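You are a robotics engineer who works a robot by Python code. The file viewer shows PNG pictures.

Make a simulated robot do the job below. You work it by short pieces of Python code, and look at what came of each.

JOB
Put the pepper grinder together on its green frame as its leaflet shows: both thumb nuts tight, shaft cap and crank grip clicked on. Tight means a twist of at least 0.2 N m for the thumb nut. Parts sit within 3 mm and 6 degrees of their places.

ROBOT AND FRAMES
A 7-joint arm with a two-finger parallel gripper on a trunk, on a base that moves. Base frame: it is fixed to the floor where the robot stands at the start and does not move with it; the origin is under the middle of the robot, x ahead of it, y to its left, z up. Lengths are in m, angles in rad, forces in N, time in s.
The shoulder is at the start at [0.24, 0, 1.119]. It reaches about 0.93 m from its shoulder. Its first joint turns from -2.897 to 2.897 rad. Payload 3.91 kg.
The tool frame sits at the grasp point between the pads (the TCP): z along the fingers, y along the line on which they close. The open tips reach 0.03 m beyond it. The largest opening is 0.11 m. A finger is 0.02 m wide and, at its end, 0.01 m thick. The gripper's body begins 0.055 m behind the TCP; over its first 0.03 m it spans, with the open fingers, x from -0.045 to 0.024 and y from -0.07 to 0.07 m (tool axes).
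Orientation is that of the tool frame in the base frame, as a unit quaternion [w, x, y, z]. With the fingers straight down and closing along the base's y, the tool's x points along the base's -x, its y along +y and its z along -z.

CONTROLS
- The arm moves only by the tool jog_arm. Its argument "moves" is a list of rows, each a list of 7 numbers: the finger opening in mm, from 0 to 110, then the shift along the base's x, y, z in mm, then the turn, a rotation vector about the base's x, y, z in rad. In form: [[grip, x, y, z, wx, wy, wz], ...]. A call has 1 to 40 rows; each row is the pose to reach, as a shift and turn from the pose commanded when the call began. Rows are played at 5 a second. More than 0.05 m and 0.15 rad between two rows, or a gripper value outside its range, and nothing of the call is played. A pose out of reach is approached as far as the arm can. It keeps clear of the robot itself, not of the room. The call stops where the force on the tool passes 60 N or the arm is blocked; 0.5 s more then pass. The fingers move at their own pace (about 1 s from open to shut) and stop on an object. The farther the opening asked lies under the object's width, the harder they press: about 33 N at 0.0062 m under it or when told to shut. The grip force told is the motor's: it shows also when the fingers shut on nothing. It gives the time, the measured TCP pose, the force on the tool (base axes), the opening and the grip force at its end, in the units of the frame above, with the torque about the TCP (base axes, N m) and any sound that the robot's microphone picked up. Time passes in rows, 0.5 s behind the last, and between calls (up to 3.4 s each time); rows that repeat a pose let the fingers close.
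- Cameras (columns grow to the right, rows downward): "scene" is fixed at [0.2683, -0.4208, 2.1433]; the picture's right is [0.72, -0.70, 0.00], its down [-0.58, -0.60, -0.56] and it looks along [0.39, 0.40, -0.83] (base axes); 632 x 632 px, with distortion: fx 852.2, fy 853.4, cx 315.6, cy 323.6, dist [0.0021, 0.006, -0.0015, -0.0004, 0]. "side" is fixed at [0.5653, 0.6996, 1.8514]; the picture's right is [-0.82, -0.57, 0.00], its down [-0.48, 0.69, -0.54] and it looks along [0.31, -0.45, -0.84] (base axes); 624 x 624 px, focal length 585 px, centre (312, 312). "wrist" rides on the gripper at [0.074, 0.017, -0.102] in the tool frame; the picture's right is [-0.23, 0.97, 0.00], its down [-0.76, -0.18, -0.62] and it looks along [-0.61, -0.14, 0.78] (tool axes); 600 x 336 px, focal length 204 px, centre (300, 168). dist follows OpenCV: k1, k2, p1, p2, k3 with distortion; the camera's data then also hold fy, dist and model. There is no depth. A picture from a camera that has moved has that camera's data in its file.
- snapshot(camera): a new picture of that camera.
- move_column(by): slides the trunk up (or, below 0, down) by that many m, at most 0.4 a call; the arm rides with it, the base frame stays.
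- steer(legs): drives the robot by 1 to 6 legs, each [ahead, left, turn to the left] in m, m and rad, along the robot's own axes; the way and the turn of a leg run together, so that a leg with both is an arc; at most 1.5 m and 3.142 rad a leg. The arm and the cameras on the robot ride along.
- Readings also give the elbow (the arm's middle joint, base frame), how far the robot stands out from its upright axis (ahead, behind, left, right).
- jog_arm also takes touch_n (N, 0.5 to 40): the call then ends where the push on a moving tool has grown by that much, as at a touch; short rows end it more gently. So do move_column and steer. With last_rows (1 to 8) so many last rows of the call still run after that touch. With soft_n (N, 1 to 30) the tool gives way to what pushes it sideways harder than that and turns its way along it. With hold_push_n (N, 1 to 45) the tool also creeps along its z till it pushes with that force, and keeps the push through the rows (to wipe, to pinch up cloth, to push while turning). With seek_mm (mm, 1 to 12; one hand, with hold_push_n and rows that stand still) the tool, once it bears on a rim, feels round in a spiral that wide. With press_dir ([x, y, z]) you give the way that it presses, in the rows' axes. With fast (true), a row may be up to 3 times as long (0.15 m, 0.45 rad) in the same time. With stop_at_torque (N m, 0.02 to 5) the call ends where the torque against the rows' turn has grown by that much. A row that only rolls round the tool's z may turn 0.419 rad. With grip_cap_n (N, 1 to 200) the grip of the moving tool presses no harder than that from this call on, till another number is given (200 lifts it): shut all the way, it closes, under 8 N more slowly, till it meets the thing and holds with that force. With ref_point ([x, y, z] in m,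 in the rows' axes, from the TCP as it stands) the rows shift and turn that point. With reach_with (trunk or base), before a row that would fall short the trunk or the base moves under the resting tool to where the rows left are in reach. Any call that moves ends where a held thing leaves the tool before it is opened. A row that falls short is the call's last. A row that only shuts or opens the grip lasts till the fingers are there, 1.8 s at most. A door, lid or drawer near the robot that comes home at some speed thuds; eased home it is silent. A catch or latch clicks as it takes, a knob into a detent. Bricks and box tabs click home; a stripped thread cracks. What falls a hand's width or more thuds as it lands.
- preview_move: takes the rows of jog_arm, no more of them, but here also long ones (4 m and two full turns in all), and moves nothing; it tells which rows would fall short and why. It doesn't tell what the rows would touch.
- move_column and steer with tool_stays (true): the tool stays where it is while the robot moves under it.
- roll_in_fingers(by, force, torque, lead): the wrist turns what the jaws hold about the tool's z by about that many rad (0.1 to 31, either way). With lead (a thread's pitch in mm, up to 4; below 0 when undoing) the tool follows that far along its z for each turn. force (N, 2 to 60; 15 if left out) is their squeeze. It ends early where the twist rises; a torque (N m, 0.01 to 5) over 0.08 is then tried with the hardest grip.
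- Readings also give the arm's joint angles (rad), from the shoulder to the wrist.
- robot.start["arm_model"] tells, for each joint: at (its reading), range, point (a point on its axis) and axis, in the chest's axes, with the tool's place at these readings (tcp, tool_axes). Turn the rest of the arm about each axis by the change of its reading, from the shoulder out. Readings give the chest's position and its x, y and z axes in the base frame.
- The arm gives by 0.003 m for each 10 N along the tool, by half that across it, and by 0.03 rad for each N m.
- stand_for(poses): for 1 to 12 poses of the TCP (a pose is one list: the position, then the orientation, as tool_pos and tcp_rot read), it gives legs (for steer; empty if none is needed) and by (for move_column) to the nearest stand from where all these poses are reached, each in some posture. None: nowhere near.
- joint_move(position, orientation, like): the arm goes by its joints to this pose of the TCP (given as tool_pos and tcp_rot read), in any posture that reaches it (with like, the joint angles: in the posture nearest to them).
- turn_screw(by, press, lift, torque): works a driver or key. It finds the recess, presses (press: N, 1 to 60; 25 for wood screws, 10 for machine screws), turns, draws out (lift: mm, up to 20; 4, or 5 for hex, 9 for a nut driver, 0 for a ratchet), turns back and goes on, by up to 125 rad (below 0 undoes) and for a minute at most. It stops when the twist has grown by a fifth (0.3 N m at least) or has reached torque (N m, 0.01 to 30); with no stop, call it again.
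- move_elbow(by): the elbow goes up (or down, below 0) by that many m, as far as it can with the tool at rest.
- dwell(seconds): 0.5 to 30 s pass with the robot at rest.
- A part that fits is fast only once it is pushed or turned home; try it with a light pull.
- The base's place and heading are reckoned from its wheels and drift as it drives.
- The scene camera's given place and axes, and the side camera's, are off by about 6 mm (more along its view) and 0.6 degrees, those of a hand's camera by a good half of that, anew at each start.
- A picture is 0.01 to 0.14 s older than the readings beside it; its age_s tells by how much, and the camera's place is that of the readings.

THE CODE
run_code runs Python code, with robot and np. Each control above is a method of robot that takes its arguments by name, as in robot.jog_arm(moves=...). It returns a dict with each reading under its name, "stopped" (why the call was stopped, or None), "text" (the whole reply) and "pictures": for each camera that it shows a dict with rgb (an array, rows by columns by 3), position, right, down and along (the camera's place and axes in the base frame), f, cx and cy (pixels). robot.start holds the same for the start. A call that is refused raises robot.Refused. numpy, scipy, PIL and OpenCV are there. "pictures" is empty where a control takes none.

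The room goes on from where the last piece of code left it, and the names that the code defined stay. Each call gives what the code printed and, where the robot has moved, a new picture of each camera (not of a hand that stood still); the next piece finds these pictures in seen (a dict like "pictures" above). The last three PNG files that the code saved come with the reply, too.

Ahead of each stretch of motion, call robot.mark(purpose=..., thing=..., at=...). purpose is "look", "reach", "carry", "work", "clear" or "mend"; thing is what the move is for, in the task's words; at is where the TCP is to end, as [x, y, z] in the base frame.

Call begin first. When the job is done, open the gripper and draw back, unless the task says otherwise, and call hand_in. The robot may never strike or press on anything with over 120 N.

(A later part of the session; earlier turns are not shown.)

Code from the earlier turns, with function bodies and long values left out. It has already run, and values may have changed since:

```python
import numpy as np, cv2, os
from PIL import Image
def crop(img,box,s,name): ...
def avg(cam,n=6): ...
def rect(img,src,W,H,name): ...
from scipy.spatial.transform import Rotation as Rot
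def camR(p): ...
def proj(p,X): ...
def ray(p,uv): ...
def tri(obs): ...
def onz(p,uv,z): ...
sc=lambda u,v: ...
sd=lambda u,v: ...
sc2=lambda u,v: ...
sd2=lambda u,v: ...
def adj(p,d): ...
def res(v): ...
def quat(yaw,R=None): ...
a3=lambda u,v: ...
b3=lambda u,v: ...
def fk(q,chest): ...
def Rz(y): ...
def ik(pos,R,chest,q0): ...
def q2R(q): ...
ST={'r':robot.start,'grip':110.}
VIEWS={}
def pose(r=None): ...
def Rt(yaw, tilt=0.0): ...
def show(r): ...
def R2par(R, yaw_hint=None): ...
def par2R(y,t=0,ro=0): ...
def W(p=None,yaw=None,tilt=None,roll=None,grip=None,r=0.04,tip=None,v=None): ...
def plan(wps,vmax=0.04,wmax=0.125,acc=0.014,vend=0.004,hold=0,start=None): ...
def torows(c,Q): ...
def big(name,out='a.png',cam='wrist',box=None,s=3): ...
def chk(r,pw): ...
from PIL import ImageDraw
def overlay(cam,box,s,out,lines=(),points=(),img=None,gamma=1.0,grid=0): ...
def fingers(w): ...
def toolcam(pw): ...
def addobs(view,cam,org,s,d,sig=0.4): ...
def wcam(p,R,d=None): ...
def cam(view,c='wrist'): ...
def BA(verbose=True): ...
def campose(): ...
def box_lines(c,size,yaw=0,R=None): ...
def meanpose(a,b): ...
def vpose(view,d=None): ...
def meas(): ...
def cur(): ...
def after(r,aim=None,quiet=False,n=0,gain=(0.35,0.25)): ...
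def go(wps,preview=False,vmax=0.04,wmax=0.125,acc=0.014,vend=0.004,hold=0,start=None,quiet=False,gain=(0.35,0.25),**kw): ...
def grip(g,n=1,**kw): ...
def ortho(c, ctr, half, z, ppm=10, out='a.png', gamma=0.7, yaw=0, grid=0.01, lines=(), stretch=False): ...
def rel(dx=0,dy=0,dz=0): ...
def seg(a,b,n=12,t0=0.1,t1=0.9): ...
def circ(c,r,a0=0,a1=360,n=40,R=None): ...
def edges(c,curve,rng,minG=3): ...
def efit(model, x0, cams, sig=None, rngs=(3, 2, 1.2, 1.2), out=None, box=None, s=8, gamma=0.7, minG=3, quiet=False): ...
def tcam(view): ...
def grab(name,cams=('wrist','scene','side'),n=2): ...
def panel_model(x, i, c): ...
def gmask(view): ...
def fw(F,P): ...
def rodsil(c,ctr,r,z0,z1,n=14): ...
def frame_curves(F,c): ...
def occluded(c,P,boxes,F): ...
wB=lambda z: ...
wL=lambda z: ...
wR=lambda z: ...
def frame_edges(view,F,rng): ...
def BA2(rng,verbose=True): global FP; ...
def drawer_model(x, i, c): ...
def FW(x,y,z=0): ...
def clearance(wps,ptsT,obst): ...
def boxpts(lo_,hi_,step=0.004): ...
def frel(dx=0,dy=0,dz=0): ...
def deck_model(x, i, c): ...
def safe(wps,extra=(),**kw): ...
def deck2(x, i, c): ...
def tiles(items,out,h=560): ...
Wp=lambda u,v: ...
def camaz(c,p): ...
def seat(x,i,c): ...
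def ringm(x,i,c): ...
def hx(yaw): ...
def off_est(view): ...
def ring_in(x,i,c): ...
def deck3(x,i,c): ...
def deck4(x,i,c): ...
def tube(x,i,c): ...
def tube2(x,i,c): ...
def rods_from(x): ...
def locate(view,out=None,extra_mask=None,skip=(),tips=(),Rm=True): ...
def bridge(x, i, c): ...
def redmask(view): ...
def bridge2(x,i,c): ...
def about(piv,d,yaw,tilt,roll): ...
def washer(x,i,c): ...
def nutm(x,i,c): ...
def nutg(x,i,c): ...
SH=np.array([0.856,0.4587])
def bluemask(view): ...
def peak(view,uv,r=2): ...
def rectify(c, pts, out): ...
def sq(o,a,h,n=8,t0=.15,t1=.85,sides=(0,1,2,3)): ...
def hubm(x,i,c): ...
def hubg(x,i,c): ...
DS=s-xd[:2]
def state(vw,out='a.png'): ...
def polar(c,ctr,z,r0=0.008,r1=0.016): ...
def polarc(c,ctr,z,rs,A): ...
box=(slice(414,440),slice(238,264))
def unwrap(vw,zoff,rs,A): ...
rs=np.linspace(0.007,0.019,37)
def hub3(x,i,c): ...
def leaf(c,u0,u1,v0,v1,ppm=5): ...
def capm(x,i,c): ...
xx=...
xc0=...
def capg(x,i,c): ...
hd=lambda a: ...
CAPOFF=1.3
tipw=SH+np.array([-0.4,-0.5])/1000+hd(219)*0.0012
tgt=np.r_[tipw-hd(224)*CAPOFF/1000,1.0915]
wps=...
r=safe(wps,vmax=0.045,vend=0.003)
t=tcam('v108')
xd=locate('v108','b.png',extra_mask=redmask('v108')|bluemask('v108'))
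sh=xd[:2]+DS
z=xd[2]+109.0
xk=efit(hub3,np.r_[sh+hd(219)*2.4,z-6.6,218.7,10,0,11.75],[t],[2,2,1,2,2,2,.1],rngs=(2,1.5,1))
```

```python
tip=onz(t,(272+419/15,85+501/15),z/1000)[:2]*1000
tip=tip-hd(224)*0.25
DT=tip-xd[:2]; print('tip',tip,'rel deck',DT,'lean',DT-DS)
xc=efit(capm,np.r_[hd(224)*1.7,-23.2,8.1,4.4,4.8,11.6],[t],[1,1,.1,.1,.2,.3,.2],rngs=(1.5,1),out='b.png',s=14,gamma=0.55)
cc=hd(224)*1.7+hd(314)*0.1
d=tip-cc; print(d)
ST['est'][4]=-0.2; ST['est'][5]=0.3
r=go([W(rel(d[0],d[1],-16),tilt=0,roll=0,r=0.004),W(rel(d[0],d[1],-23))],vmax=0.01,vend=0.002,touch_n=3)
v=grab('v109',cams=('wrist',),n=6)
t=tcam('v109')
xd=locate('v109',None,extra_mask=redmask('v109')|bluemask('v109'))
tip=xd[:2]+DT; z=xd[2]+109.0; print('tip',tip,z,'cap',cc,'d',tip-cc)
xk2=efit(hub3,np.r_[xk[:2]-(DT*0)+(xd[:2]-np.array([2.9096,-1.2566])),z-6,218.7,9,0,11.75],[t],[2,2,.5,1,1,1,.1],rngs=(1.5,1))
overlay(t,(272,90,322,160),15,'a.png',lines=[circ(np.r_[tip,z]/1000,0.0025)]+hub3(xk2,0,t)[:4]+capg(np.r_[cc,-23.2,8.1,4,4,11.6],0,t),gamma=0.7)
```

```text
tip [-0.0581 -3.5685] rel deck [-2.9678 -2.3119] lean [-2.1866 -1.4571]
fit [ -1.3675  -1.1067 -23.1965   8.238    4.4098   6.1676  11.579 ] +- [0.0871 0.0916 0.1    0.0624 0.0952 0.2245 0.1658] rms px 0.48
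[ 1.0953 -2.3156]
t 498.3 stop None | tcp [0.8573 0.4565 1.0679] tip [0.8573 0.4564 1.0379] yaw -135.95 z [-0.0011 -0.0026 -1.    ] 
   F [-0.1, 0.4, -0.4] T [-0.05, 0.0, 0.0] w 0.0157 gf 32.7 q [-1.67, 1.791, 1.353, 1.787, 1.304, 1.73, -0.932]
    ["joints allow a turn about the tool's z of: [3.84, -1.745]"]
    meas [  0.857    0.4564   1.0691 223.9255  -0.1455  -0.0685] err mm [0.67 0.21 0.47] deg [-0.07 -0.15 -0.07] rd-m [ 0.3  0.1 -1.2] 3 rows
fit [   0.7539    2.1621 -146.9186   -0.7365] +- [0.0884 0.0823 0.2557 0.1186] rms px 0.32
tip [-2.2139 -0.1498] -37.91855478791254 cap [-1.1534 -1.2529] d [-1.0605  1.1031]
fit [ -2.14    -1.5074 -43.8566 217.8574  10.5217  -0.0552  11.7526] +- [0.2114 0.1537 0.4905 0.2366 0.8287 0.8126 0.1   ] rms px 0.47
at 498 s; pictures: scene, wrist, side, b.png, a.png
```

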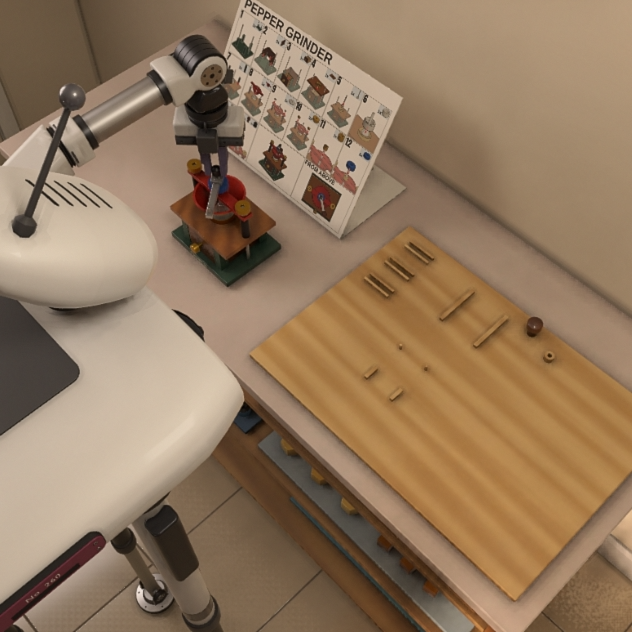

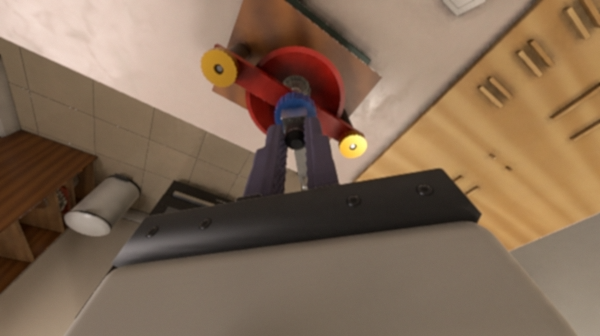

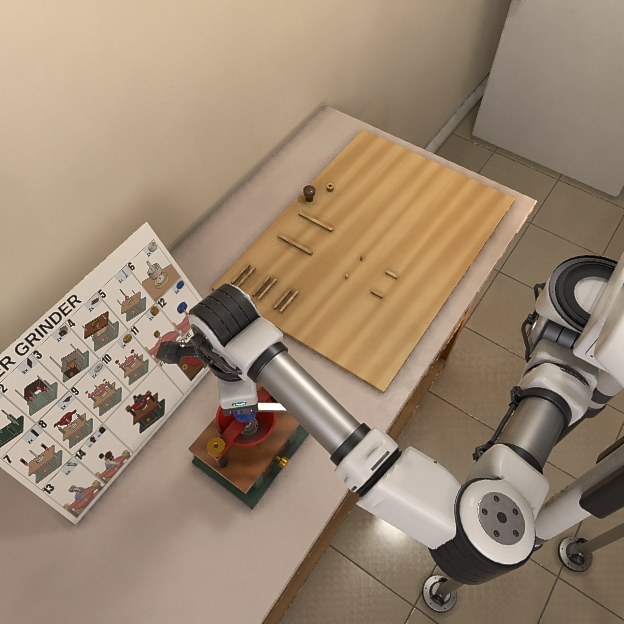

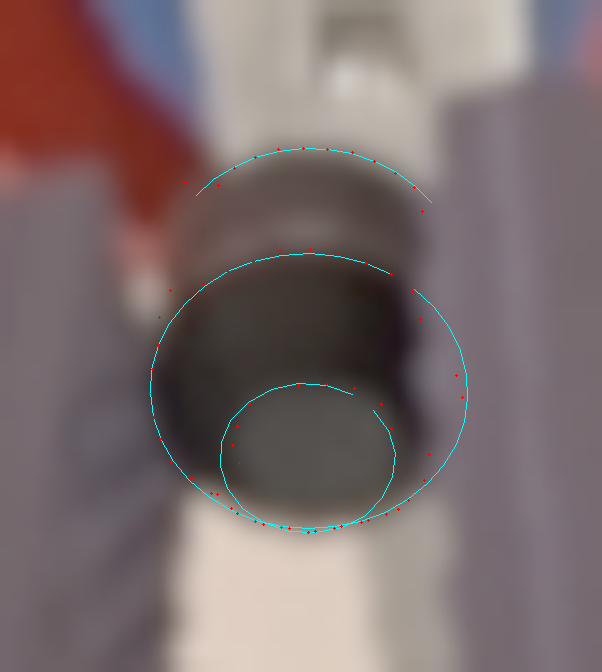

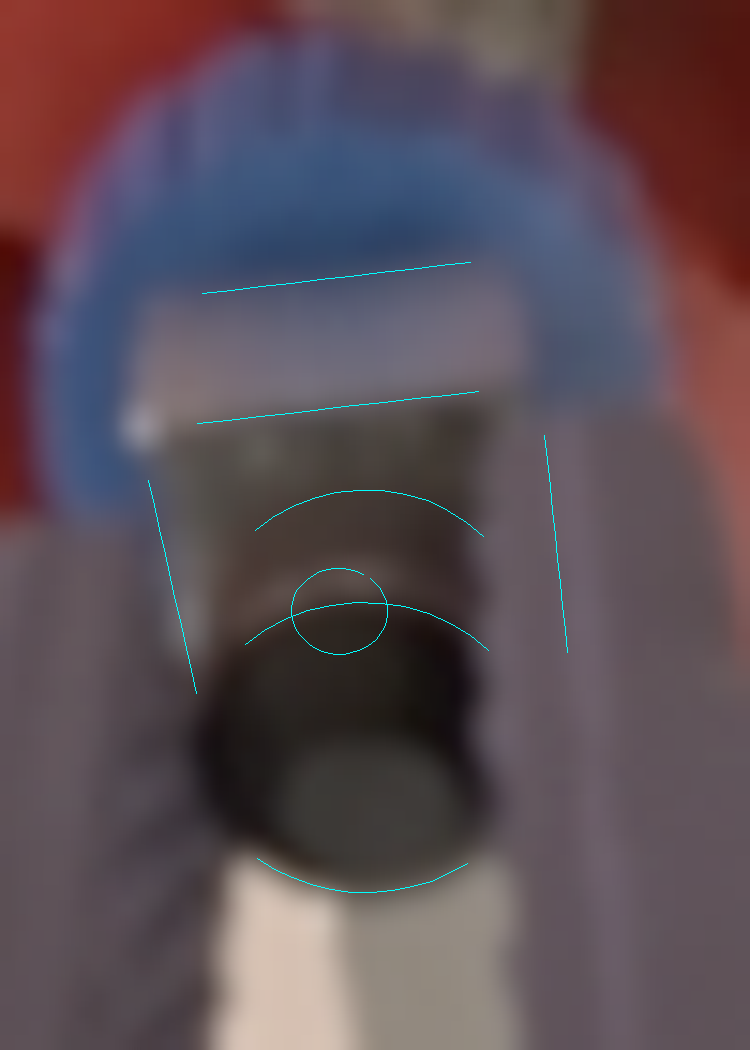

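```python
r=go([W(rel(-1.0,1.05,-1.0),r=0.0006,v=0.0015),W(rel(-1.0,1.05,-5),r=0.001,v=0.0012),W(rel(-1.0,1.05,-14))],vmax=0.0015,vend=0.001,touch_n=5)
print(r['text'].split('\n')[-1])
def capstate(vw):
    grab(vw,n=6); t=tcam(vw)
    xd=locate(vw,None,extra_mask=redmask(vw)|bluemask(vw))
    z=xd[2]+109.0; print('nominal shaft',xd[:2]+DS,'tip z',z,'hub top if level',z-9.3)
    ims=[overlay(t,(268,90,326,160),12,None,gamma=0.7),overlay(cam(vw,'scene'),(185,160,255,230),12,None,gamma=0.8)]
    O=Image.new('RGB',(696+840,840)); O.paste(ims[0],(0,0)); O.paste(ims[1],(696,0)); O.save('a.png')
    return xd
xd=capstate('v110')
```

```text
t 500.7 stop stopped in row 10: the force on the tool changed by as much as was asked; the commanded pose now lies on the row's line, as far along as the tool got | tcp [0.8556 0.4574 1.0606] tip [0.8556 0.4573 1.0306] yaw -135.95 z [-0.0011 -0.0026 -1.    ] 
   F [0.2, 0.6, 0.9] T [-0.02, 0.01, 0.0] w 0.0157 gf 33.3 q [-1.674, 1.78, 1.365, 1.796, 1.314, 1.719, -0.932]
    ["joints allow a turn about the tool's z of: [3.84, -1.92]", "stopped in row 10: the force on the tool changed by as much as was asked; the commanded pose now lies on the row's line, as far along as the tool got"]
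    meas [  0.8555   0.4574   1.0607 223.9912  -0.1492  -0.0884] err mm [0.   0.03 5.9 ] deg [ 0.01 -0.11 -0.07] rd-m [ 0.1  0.  -0.1] 11 rows
stopped in row 10: the force on the tool changed by as much as was asked; the commanded pose now lies on the row's line, as far along as the tool got
fit [   1.4384    0.8762 -138.5897   -0.6658] +- [0.0774 0.0842 0.2262 0.1026] rms px 0.32
nominal shaft [0.6573 0.0213] tip z -29.589661842747944 hub top if level -38.88966184274794
at 501 s; pictures: scene, wrist, side, a.png
```

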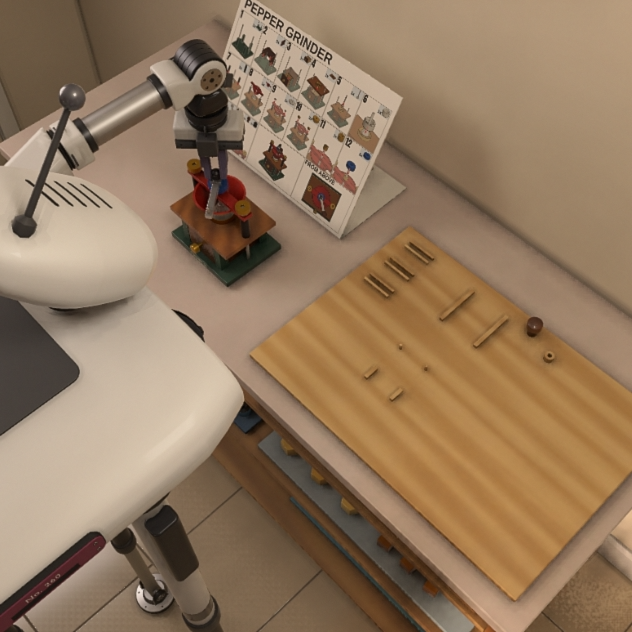

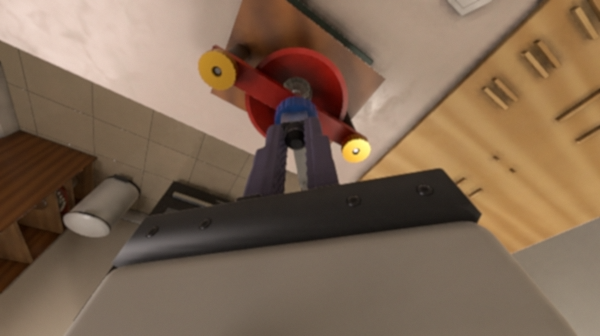

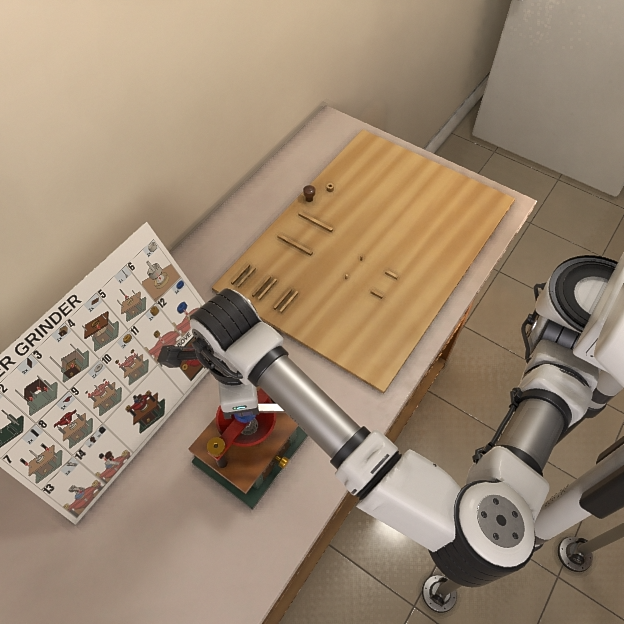

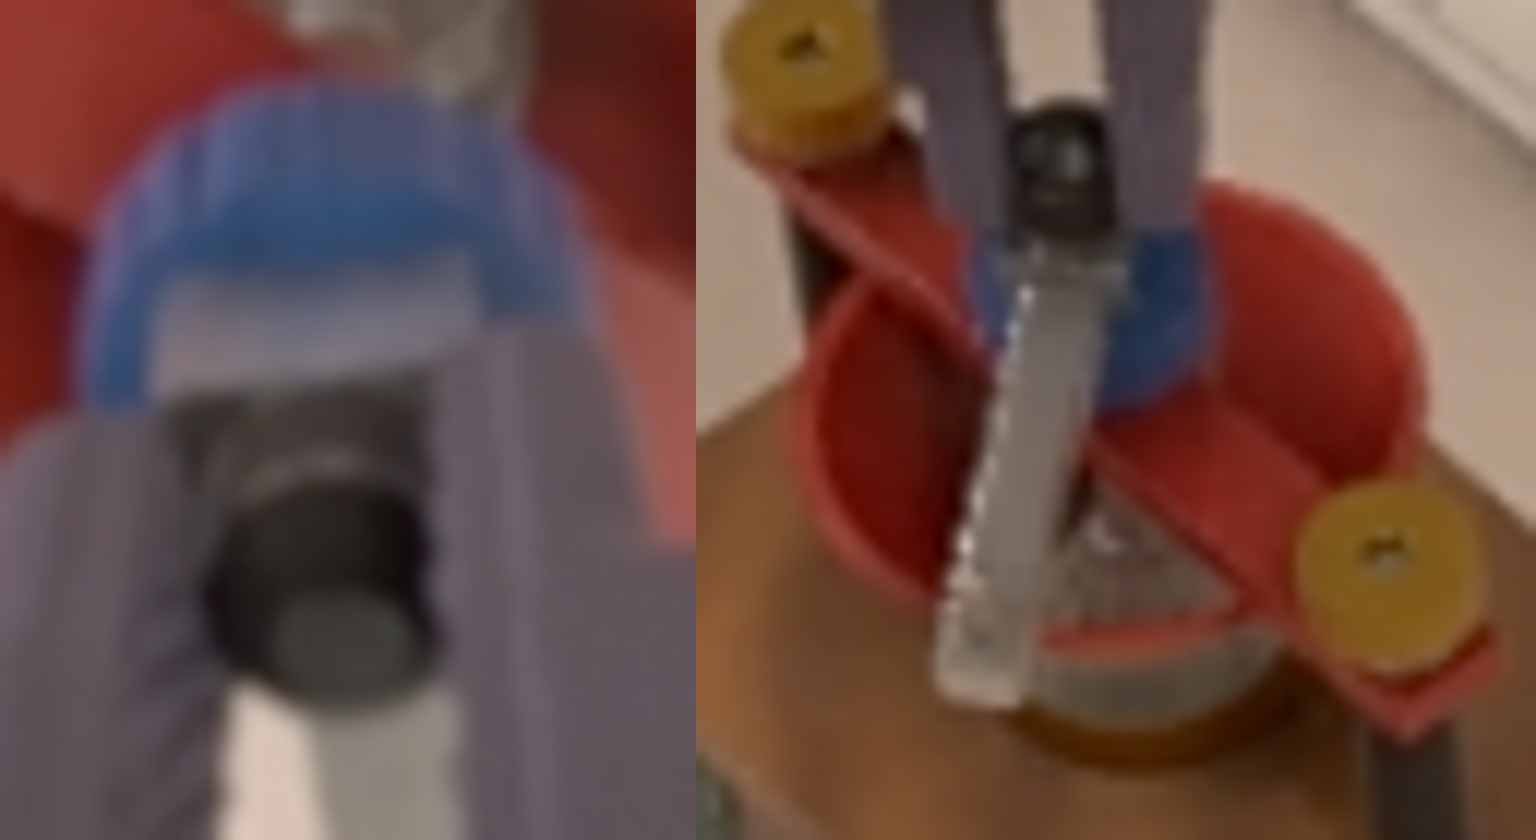

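```python
robot.mark(purpose='work',thing='shaft cap',at=list(rel(1.7,1.1,-4.2)))
r=go([W(rel(1.7,1.1,-4.5),r=0.001),W(rel(1.7,1.1,-10.5))],vmax=0.001,vend=0.001,touch_n=20)
print(r['text'])
xd=capstate('v111')
```

```text
t 503.1 stop None | tcp [0.8565 0.4586 1.0592] tip [0.8568 0.4586 1.0292] yaw -136.06 z [ 0.0089 -0.0007 -1.    ] 
   F [1.5, 0.3, 19.2] T [0.03, 0.0, -0.02] w 0.0157 gf 32.7 q [-1.672, 1.777, 1.37, 1.796, 1.325, 1.71, -0.93]
    ["joints allow a turn about the tool's z of: [3.84, -2.094]", 'heard: snap']
    meas [  0.8565   0.458    1.0591 223.9305   0.3758  -0.2867] err mm [-0.7  -0.44  8.88] deg [-0.06  0.53 -0.2 ] rd-m [-0.   0.6  0.1] 11 rows
time: 503.1
tool_pos: [0.8565, 0.4586, 1.0592]
tcp_rot: [0.002, 0.927, 0.374, 0.004]
contact_force: [1.5, 0.3, 19.2]
torque: [0.03, 0.0, -0.02]
width: 0.0157
gripper_force: 32.7
joint angles: [-1.672, 1.777, 1.37, 1.796, 1.325, 1.71, -0.93]
elbow: [0.4998, 0.484, 1.203]
joints allow a turn about the tool's z of: [3.84, -2.094]
trunk travel left (down, up): [-0.637, 0.045]
robot x, y, heading: [0.2576, 0.1302, -0.004]
stands out: [0.685, 0.34, 0.419, 0.34]
chest position: [0.4013, 0.1297, 1.1227]
chest axes: [[1.0, -0.0009, 0.0012], [0.0009, 1.0, 0.0007], [-0.0012, -0.0007, 1.0]]
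heard: snap
fit [   0.1924   -0.4699 -137.0395   -0.7264] +- [0.0795 0.0783 0.2041 0.0988] rms px 0.32
nominal shaft [-0.5887 -1.3247] tip z -28.039452246272873 hub top if level -37.33945224627287
at 503 s; pictures: scene, wrist, side, a.png
```

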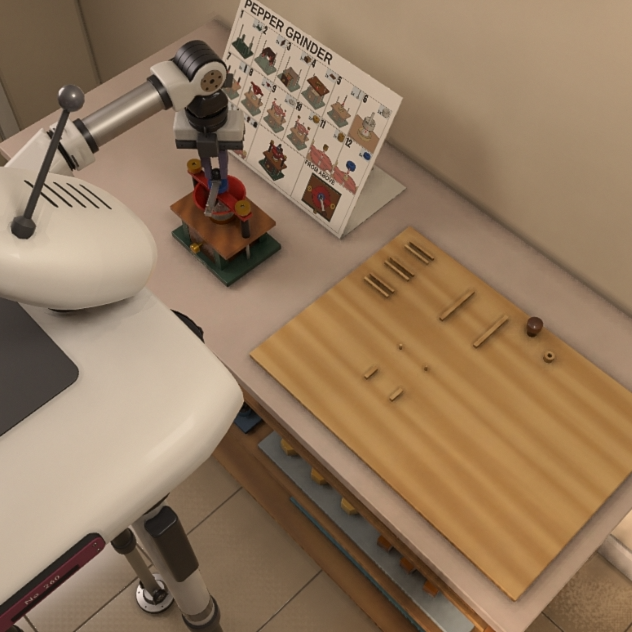

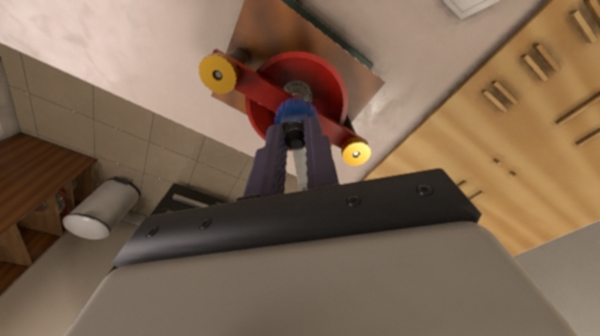

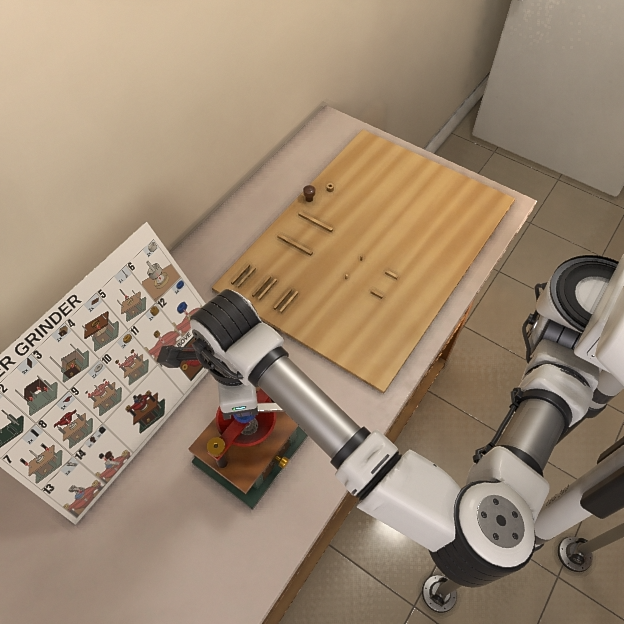

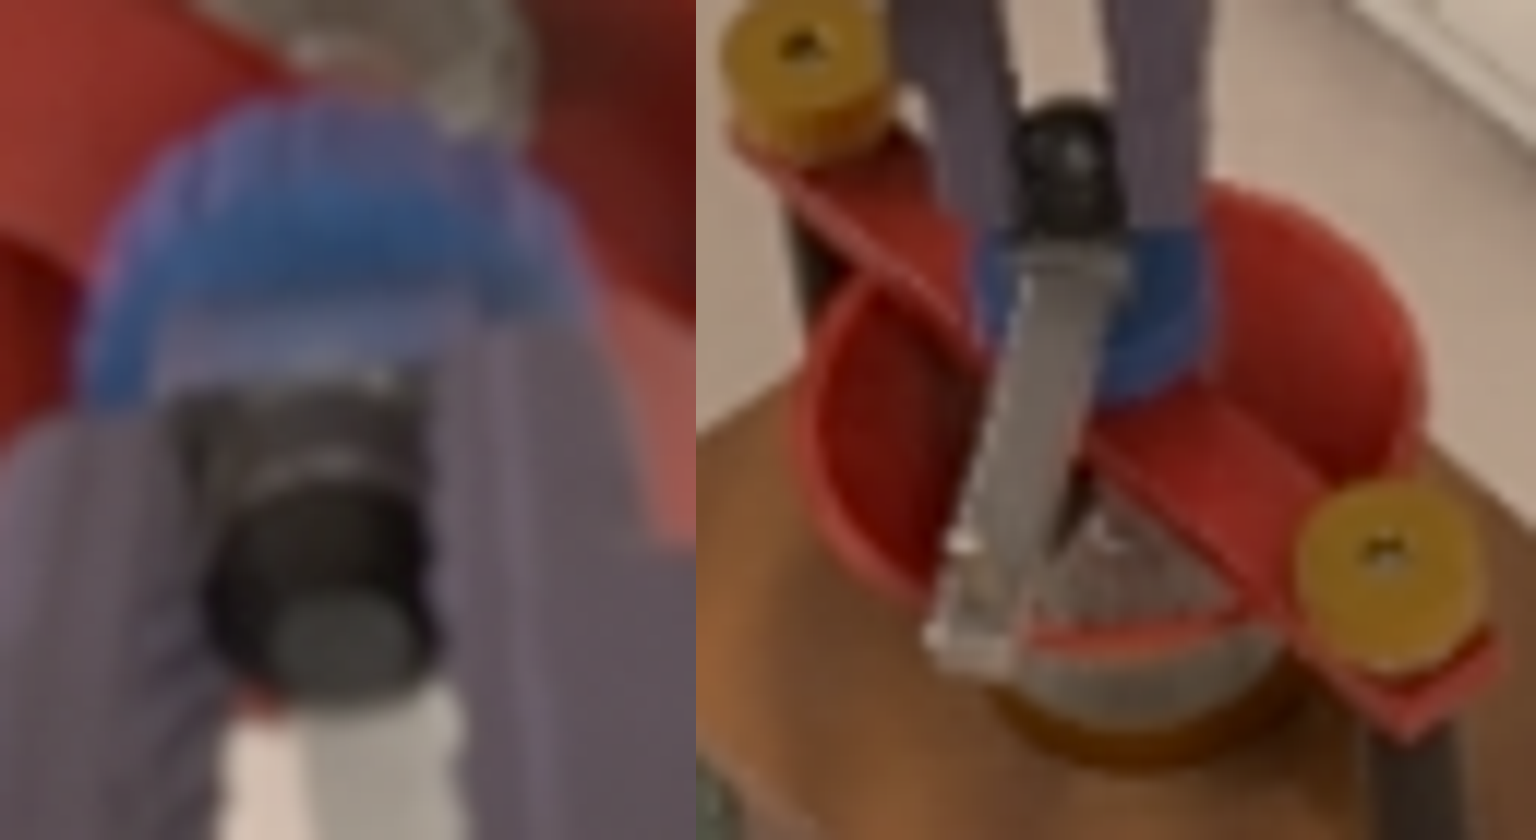

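```python
r=go([W(rel(0,0,8.5),r=0.001,v=0.004),W(rel(-0.1,-0.1,10.6),yaw=216)],vmax=0.004,wmax=0.06,vend=0.002,hold=2)
print([l for l in r['text'].split('\n') if 'force' in l or 'heard' in l])
xd=capstate('v112')
A=np.radians(np.arange(-130,50,0.5))
vs=['v102','v104b','v111','v112']
O=Image.new('RGB',(1600,len(vs)*150+400))
for j,vw in enumerate(vs):
    P,az=unwrap(vw,12,rs,A)
    g=P[...,1]; g=np.clip((g-25)*3.5,0,255).astype(np.uint8)
    I=Image.fromarray(g).resize((1440,148),Image.BICUBIC).convert('RGB'); d=ImageDraw.Draw(I); d.text((2,22),vw+' az %d'%az,fill=(255,255,0))
    for a in range(-130,50,10): d.line([((a+130)*8,0),((a+130)*8,8)],fill=(0,255,255)); d.text(((a+130)*8+2,10),str(a),fill=(0,255,255))
    O.paste(I,(0,j*150))
for k,vw in enumerate(vs):
    q=VIEWS[vw]['side']['rgb'].astype(float)
    O.paste(Image.fromarray(np.clip((q[box][...,1]-30)*3.2,0,255).astype(np.uint8)).resize((390,390),Image.BICUBIC).convert('RGB'),(k*400,len(vs)*150))
O.save('b.png')
```

```text
t 504.5 stop None | tcp [0.8558 0.4587 1.0607] tip [0.856  0.4588 1.0307] yaw -143.78 z [ 0.0057  0.0019 -1.    ] 
   F [0.3, -0.1, -1.0] T [0.0, 0.01, -0.01] w 0.0157 gf 32.9 q [-1.672, 1.77, 1.36, 1.794, 1.328, 1.723, -0.796]
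    ['mean force: [-0.03, 0.01, -0.71]', "joints allow a turn about the tool's z of: [3.84, -2.094]"]
    meas [  0.8566   0.4584   1.0609 216.1801   0.2759  -0.1219] err mm [ 0.13  0.49 -8.82] deg [ 0.18 -0.1   0.16] rd-m [-0.8  0.3 -0.2] 7 rows
['contact_force: [0.3, -0.1, -1.0]', 'mean force: [-0.03, 0.01, -0.71]', 'gripper_force: 32.9']
fit [  -0.0073   -0.1352 -138.0226   -0.8363] +- [0.0676 0.0752 0.2057 0.0973] rms px 0.34
nominal shaft [-0.7884 -0.9901] tip z -29.022578108904526 hub top if level -38.32257810890452
at 505 s; pictures: scene, wrist, side, a.png, b.png
```

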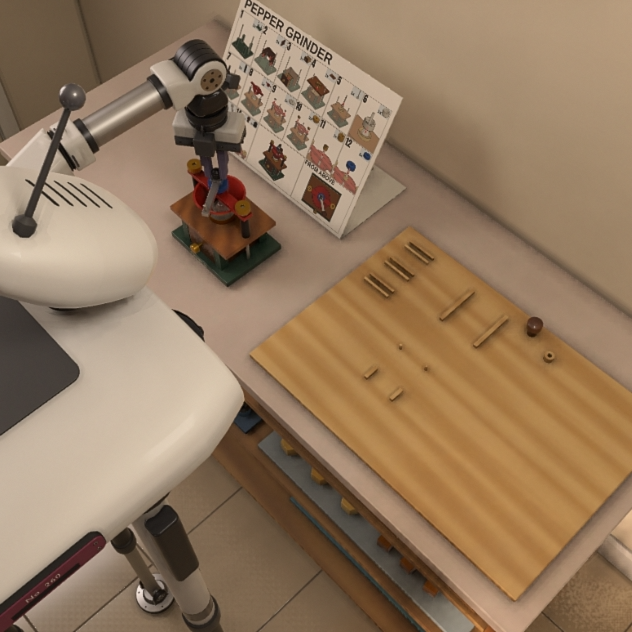

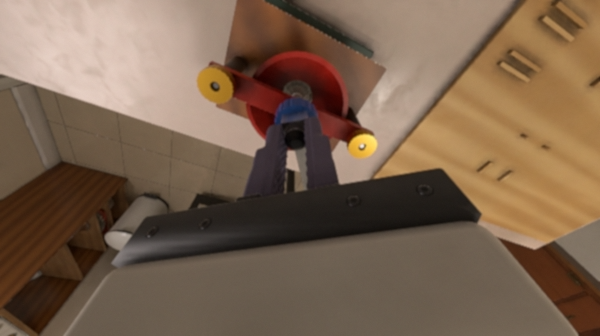

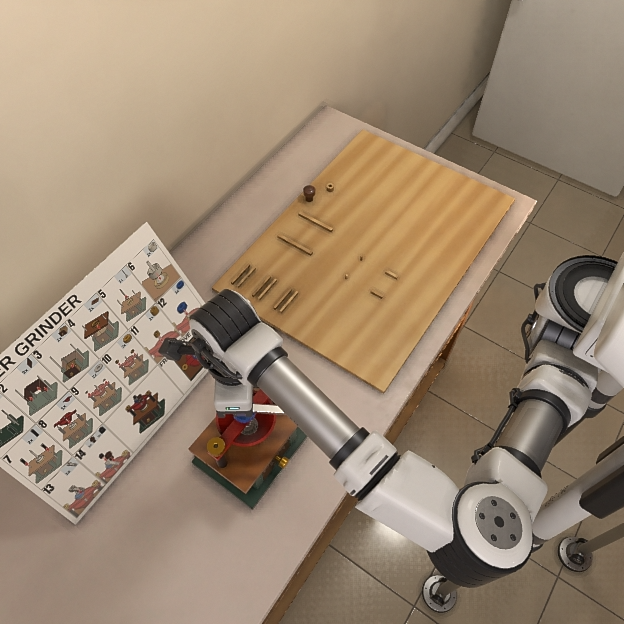

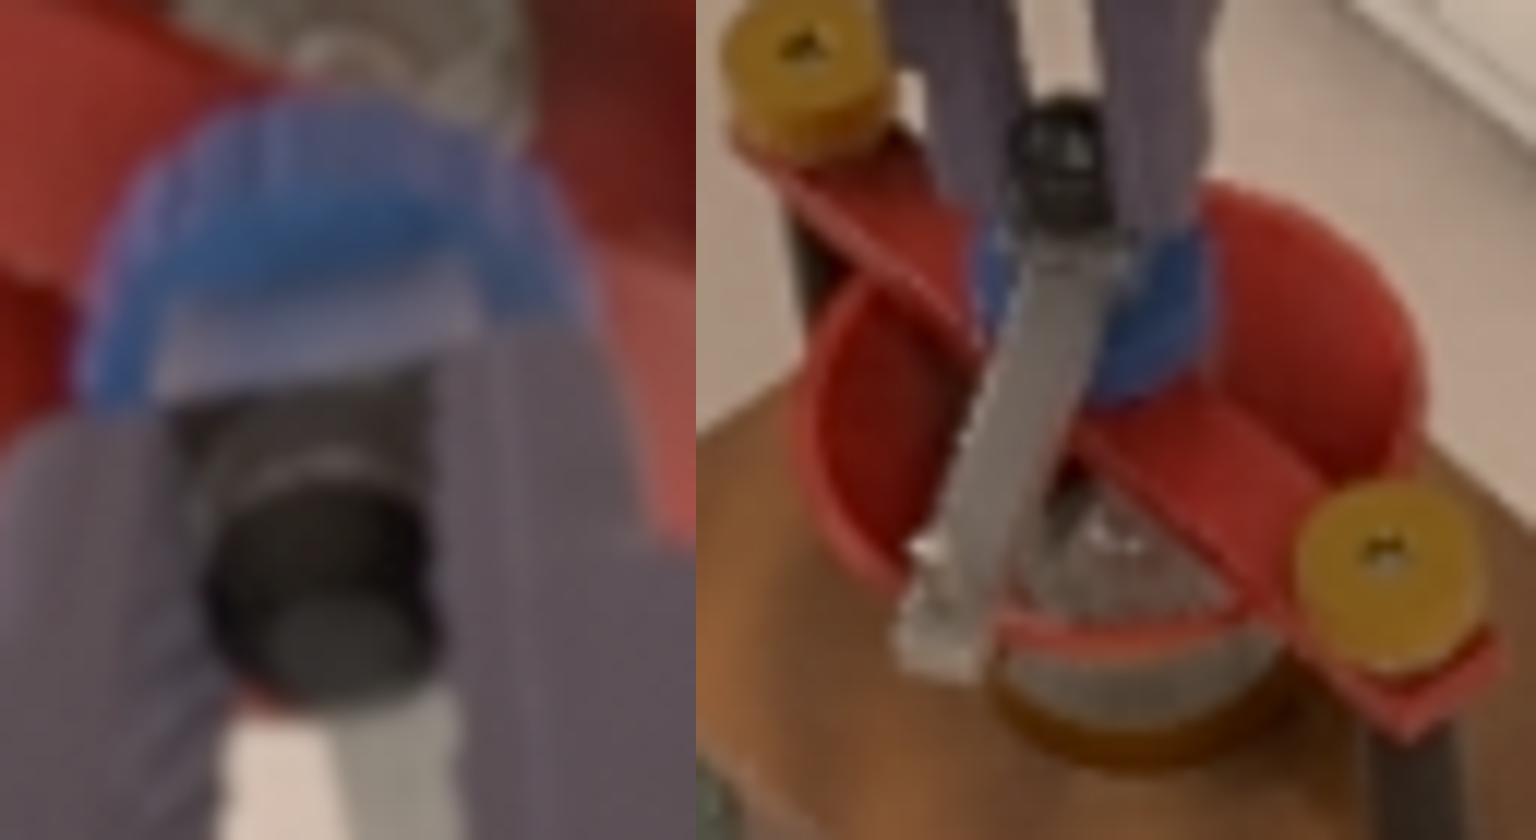

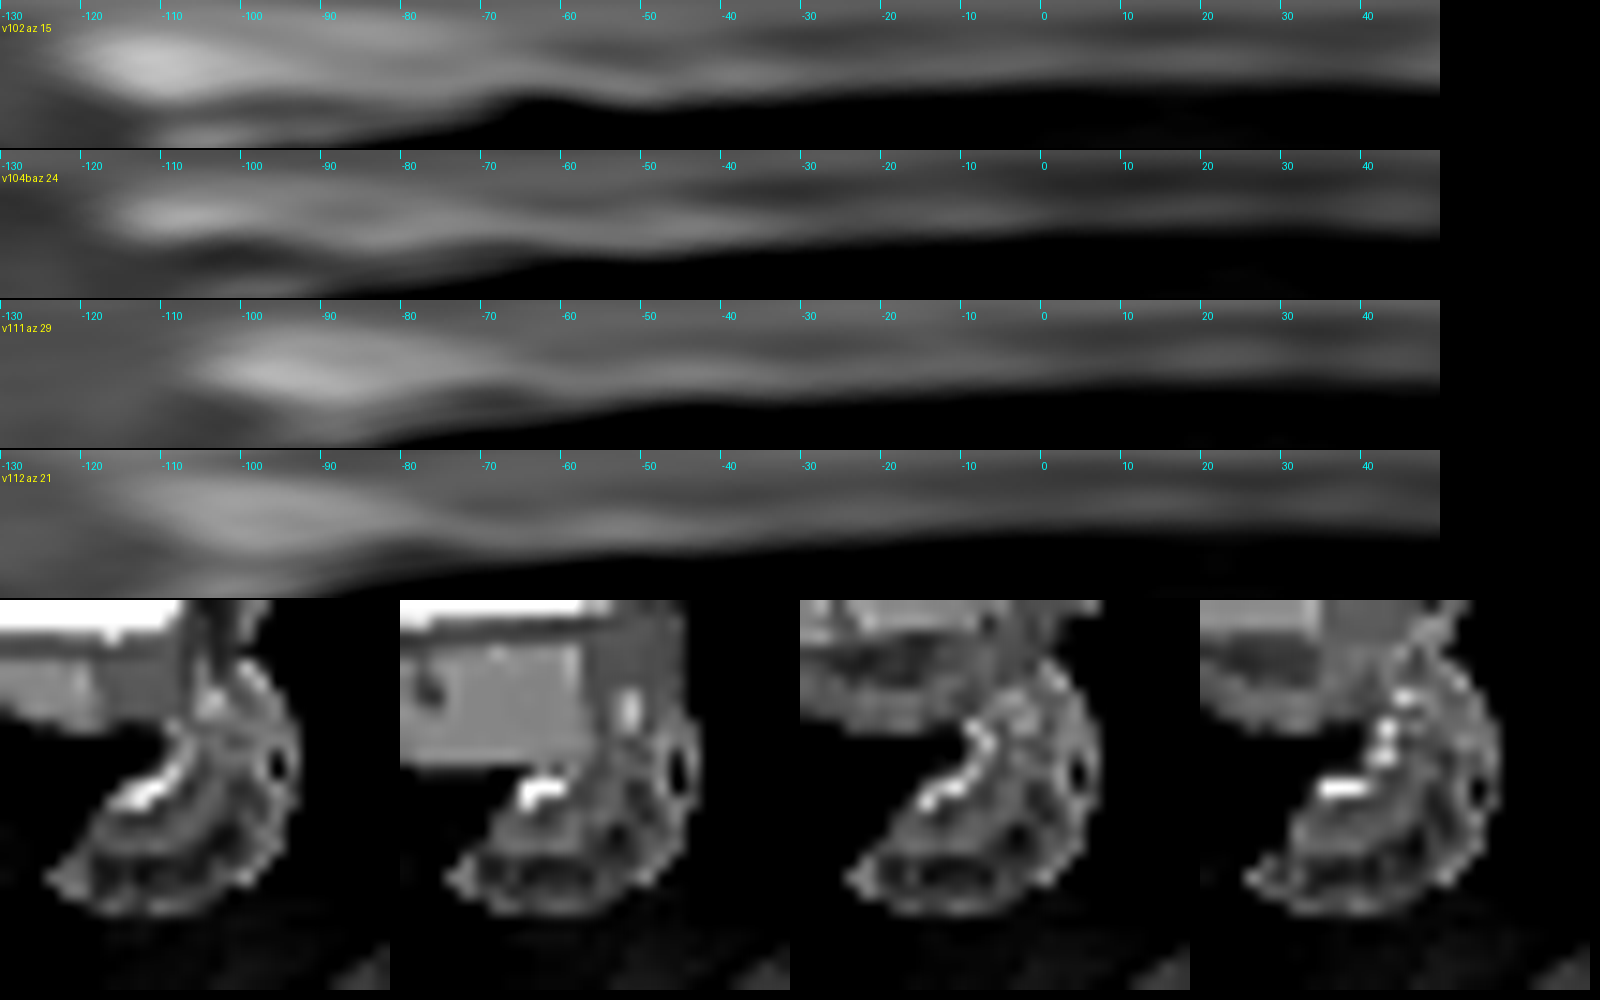

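```python
def crankR(x): return Rz(np.radians(x[3]))@Rot.from_rotvec([0,np.radians(x[4]),0]).as_matrix()@Rot.from_rotvec([np.radians(x[5]),0,0]).as_matrix()
def armm(x,i,c,a0=16,a1=62):
    R=crankR(x); o=x[:3]/1000; P=lambda a,b,z=0:o+R@np.array([a,b,z])/1000; w=x[6]; L=x[7]; zt=-x[8]; zb=-11.75
    cl=R.T@(c['position']-o)
    zs=[zb if cl[1]>0.02 else zt, zb if cl[1]<-0.02 else zt]
    return [seg(P(a0,w,zs[0]),P(a1,w,zs[0]),20,0,1),seg(P(a0,-w,zs[1]),P(a1,-w,zs[1]),20,0,1),seg(P(L,-w,zt),P(L,w,zt),5,.2,.8)]
# geometry on the board
def boardm(x,i,c):
    R=crankR(x); o=x[:3]/1000; P=lambda a,b,z=0:o+R@np.array([a,b,z])/1000; h=10.4
    return armm(x,i,c)+[seg(P(-h,-h),P(-h,h),8,.15,.85),seg(P(-h,-h),P(h,-h),8,.15,.85),seg(P(-h,h),P(h,h),8,.15,.85)]
xg=efit(boardm,[929.4,-149.5,860.9,94.2,0,0,5.8,77,3.5],[cam('v93','scene'),cam('v93','side')],[1,1,.5,1,.1,.1,.5,2,1],rngs=(2,1.5,1),out='a.png',s=12)
ims=[overlay(cam(vw,c),b,11,None,gamma=0.8) for c,b in (('scene',(190,165,240,225)),('side',(245,385,295,425))) for vw in ('v110','v111','v112')]
O=Image.new('RGB',(1650,1100))
for k,I in enumerate(ims): O.paste(I,((k%3)*550,(k//3)*660))
O.save('b.png')
```

```text
fit [ 929.8865 -149.8719  860.8543   93.1981   -0.0021   -0.0059    3.9558   76.6078    2.4053] +- [0.2305 0.2465 0.4047 0.43   0.0999 0.1003 0.2776 0.4464 1.0897] rms px 0.43
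at 505 s; pictures: a.png, b.png
```

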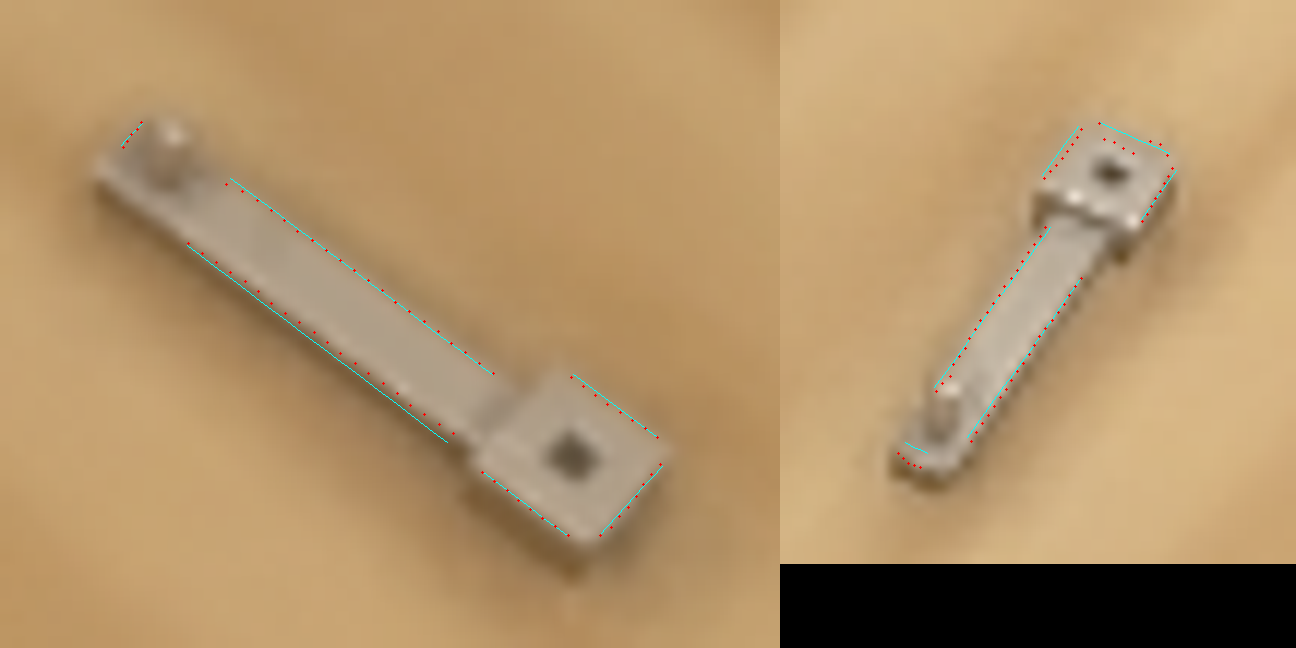

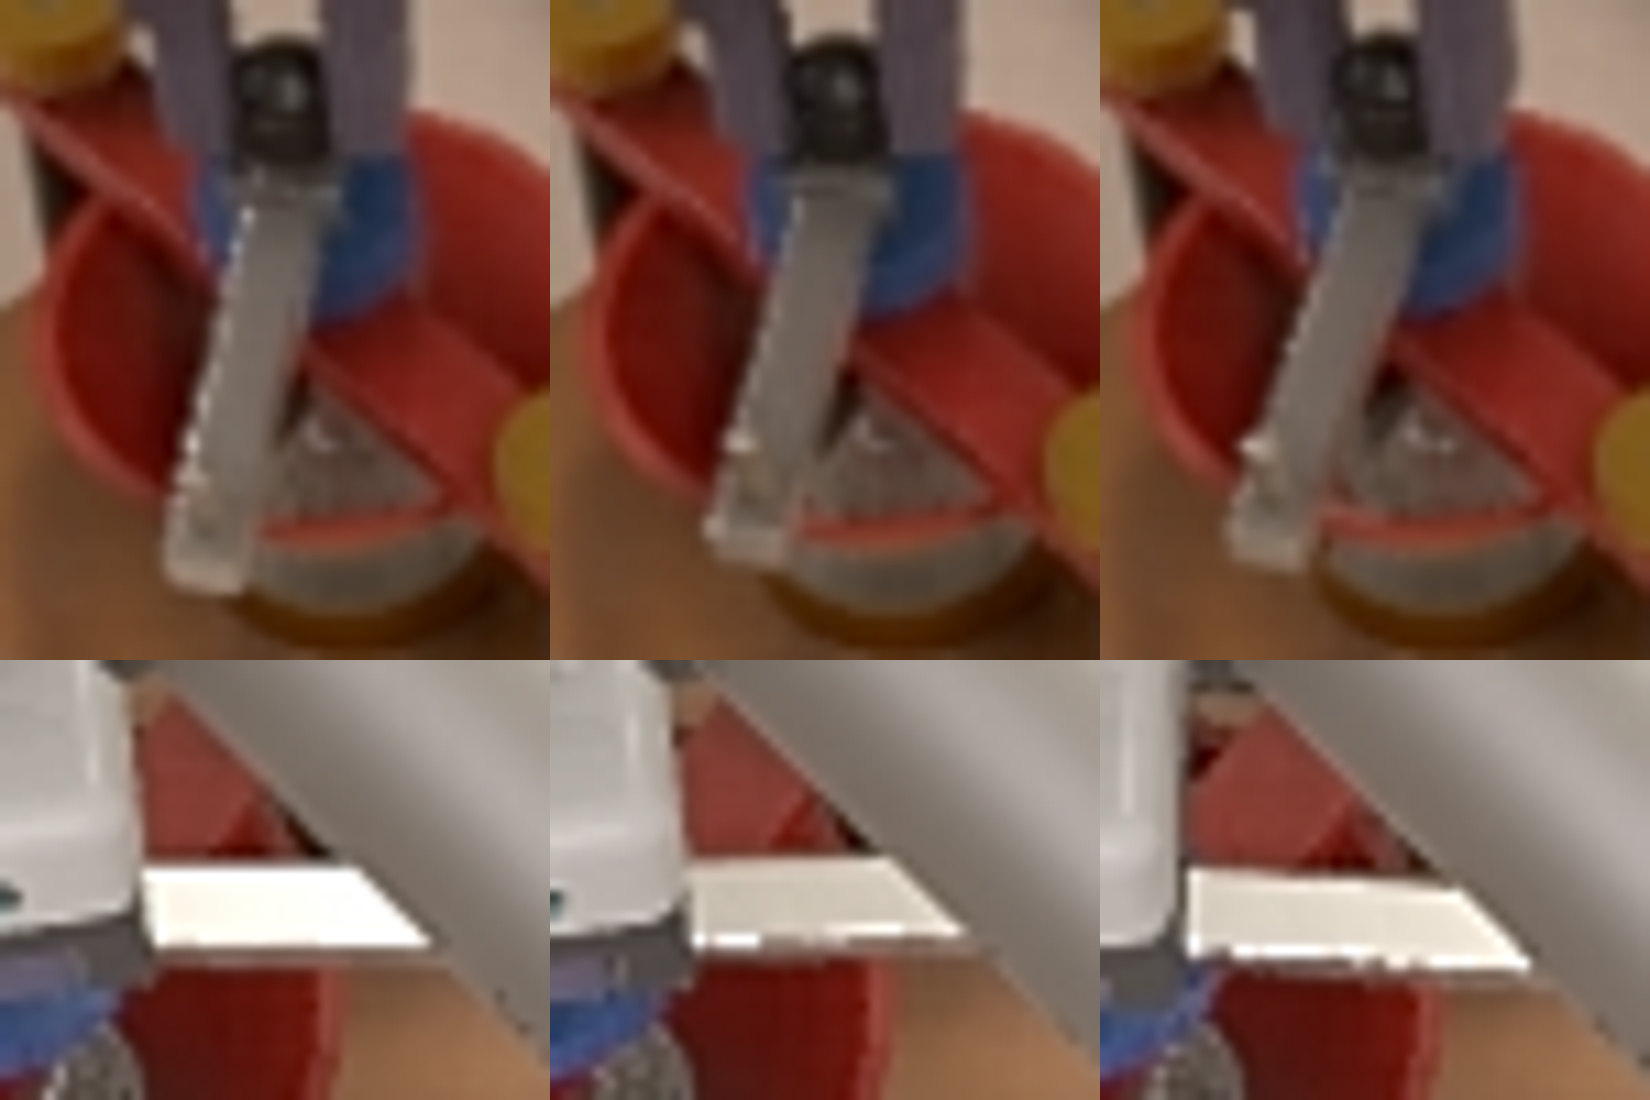

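```python
def arm2(x,i,c):
    R=crankR(np.r_[x[:3],x[3],x[4],0]); o=x[:3]/1000; P=lambda a,b,z=0:o+R@np.array([a,b,z])/1000; w=5.9; zt=-4.0
    if i==0: return [seg(P(20,w,zt),P(60,w,zt),20,0,1),seg(P(20,-w,zt),P(60,-w,zt),20,0,1),seg(P(76.3,-w,-10.5),P(76.3,w,-10.5),6,.2,.8)]
    return [seg(P(x[5],w,zt),P(x[6],w,zt),14,0,1),seg(P(x[5],-w,zt),P(x[6],-w,zt),14,0,1)]
res={}
for vw,h0,t0 in (('v101b',228,0),('v102',210.5,0),('v104b',218.7,10),('v110',218.7,9),('v111',218,1),('v112',213,2)):
    print(vw,end=' ')
    res[vw]=efit(arm2,[855.5,457.6,1023+0.27*t0,h0,t0,26,46],[cam(vw,'scene'),cam(vw,'side')],[.7,.7,.4,5,5,.01,.01],rngs=(2,1.5,1),out='a.png' if vw=='v112' else ('b.png' if vw=='v102' else None),s=14)
```

```text
v101b fit [ 855.4582  458.3016 1022.9792  228.7281    1.6154   26.       46.    ] +- [0.5104 0.6143 0.3931 0.8323 0.7817 0.01   0.01  ] rms px 0.33
v102 fit [ 858.2683  460.0332 1022.942   210.7954   -0.0552   26.       46.    ] +- [0.5543 0.3873 0.3851 0.6823 0.7413 0.01   0.01  ] rms px 0.34
v104b fit [ 853.3058  455.9588 1025.6843  218.6532    9.9818   26.       46.    ] +- [0.407  0.3248 0.3784 0.5521 0.6105 0.01   0.01  ] rms px 0.50
v110 fit [ 852.26    456.3999 1024.1739  218.2584    9.1244   26.       46.    ] +- [0.411  0.3532 1.1108 0.5639 1.5901 0.01   0.01  ] rms px 0.44
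v111 fit [ 854.0173  456.8337 1023.3568  217.2452    3.2259   26.       46.    ] +- [0.4894 0.4312 0.4078 0.6869 0.6743 0.01   0.01  ] rms px 0.58
v112 fit [ 854.2152  457.0305 1023.512   212.7474    5.5421   26.       46.    ] +- [0.4573 0.3518 0.3861 0.6217 0.6846 0.01   0.01  ] rms px 0.20
at 505 s; pictures: b.png, a.png
```

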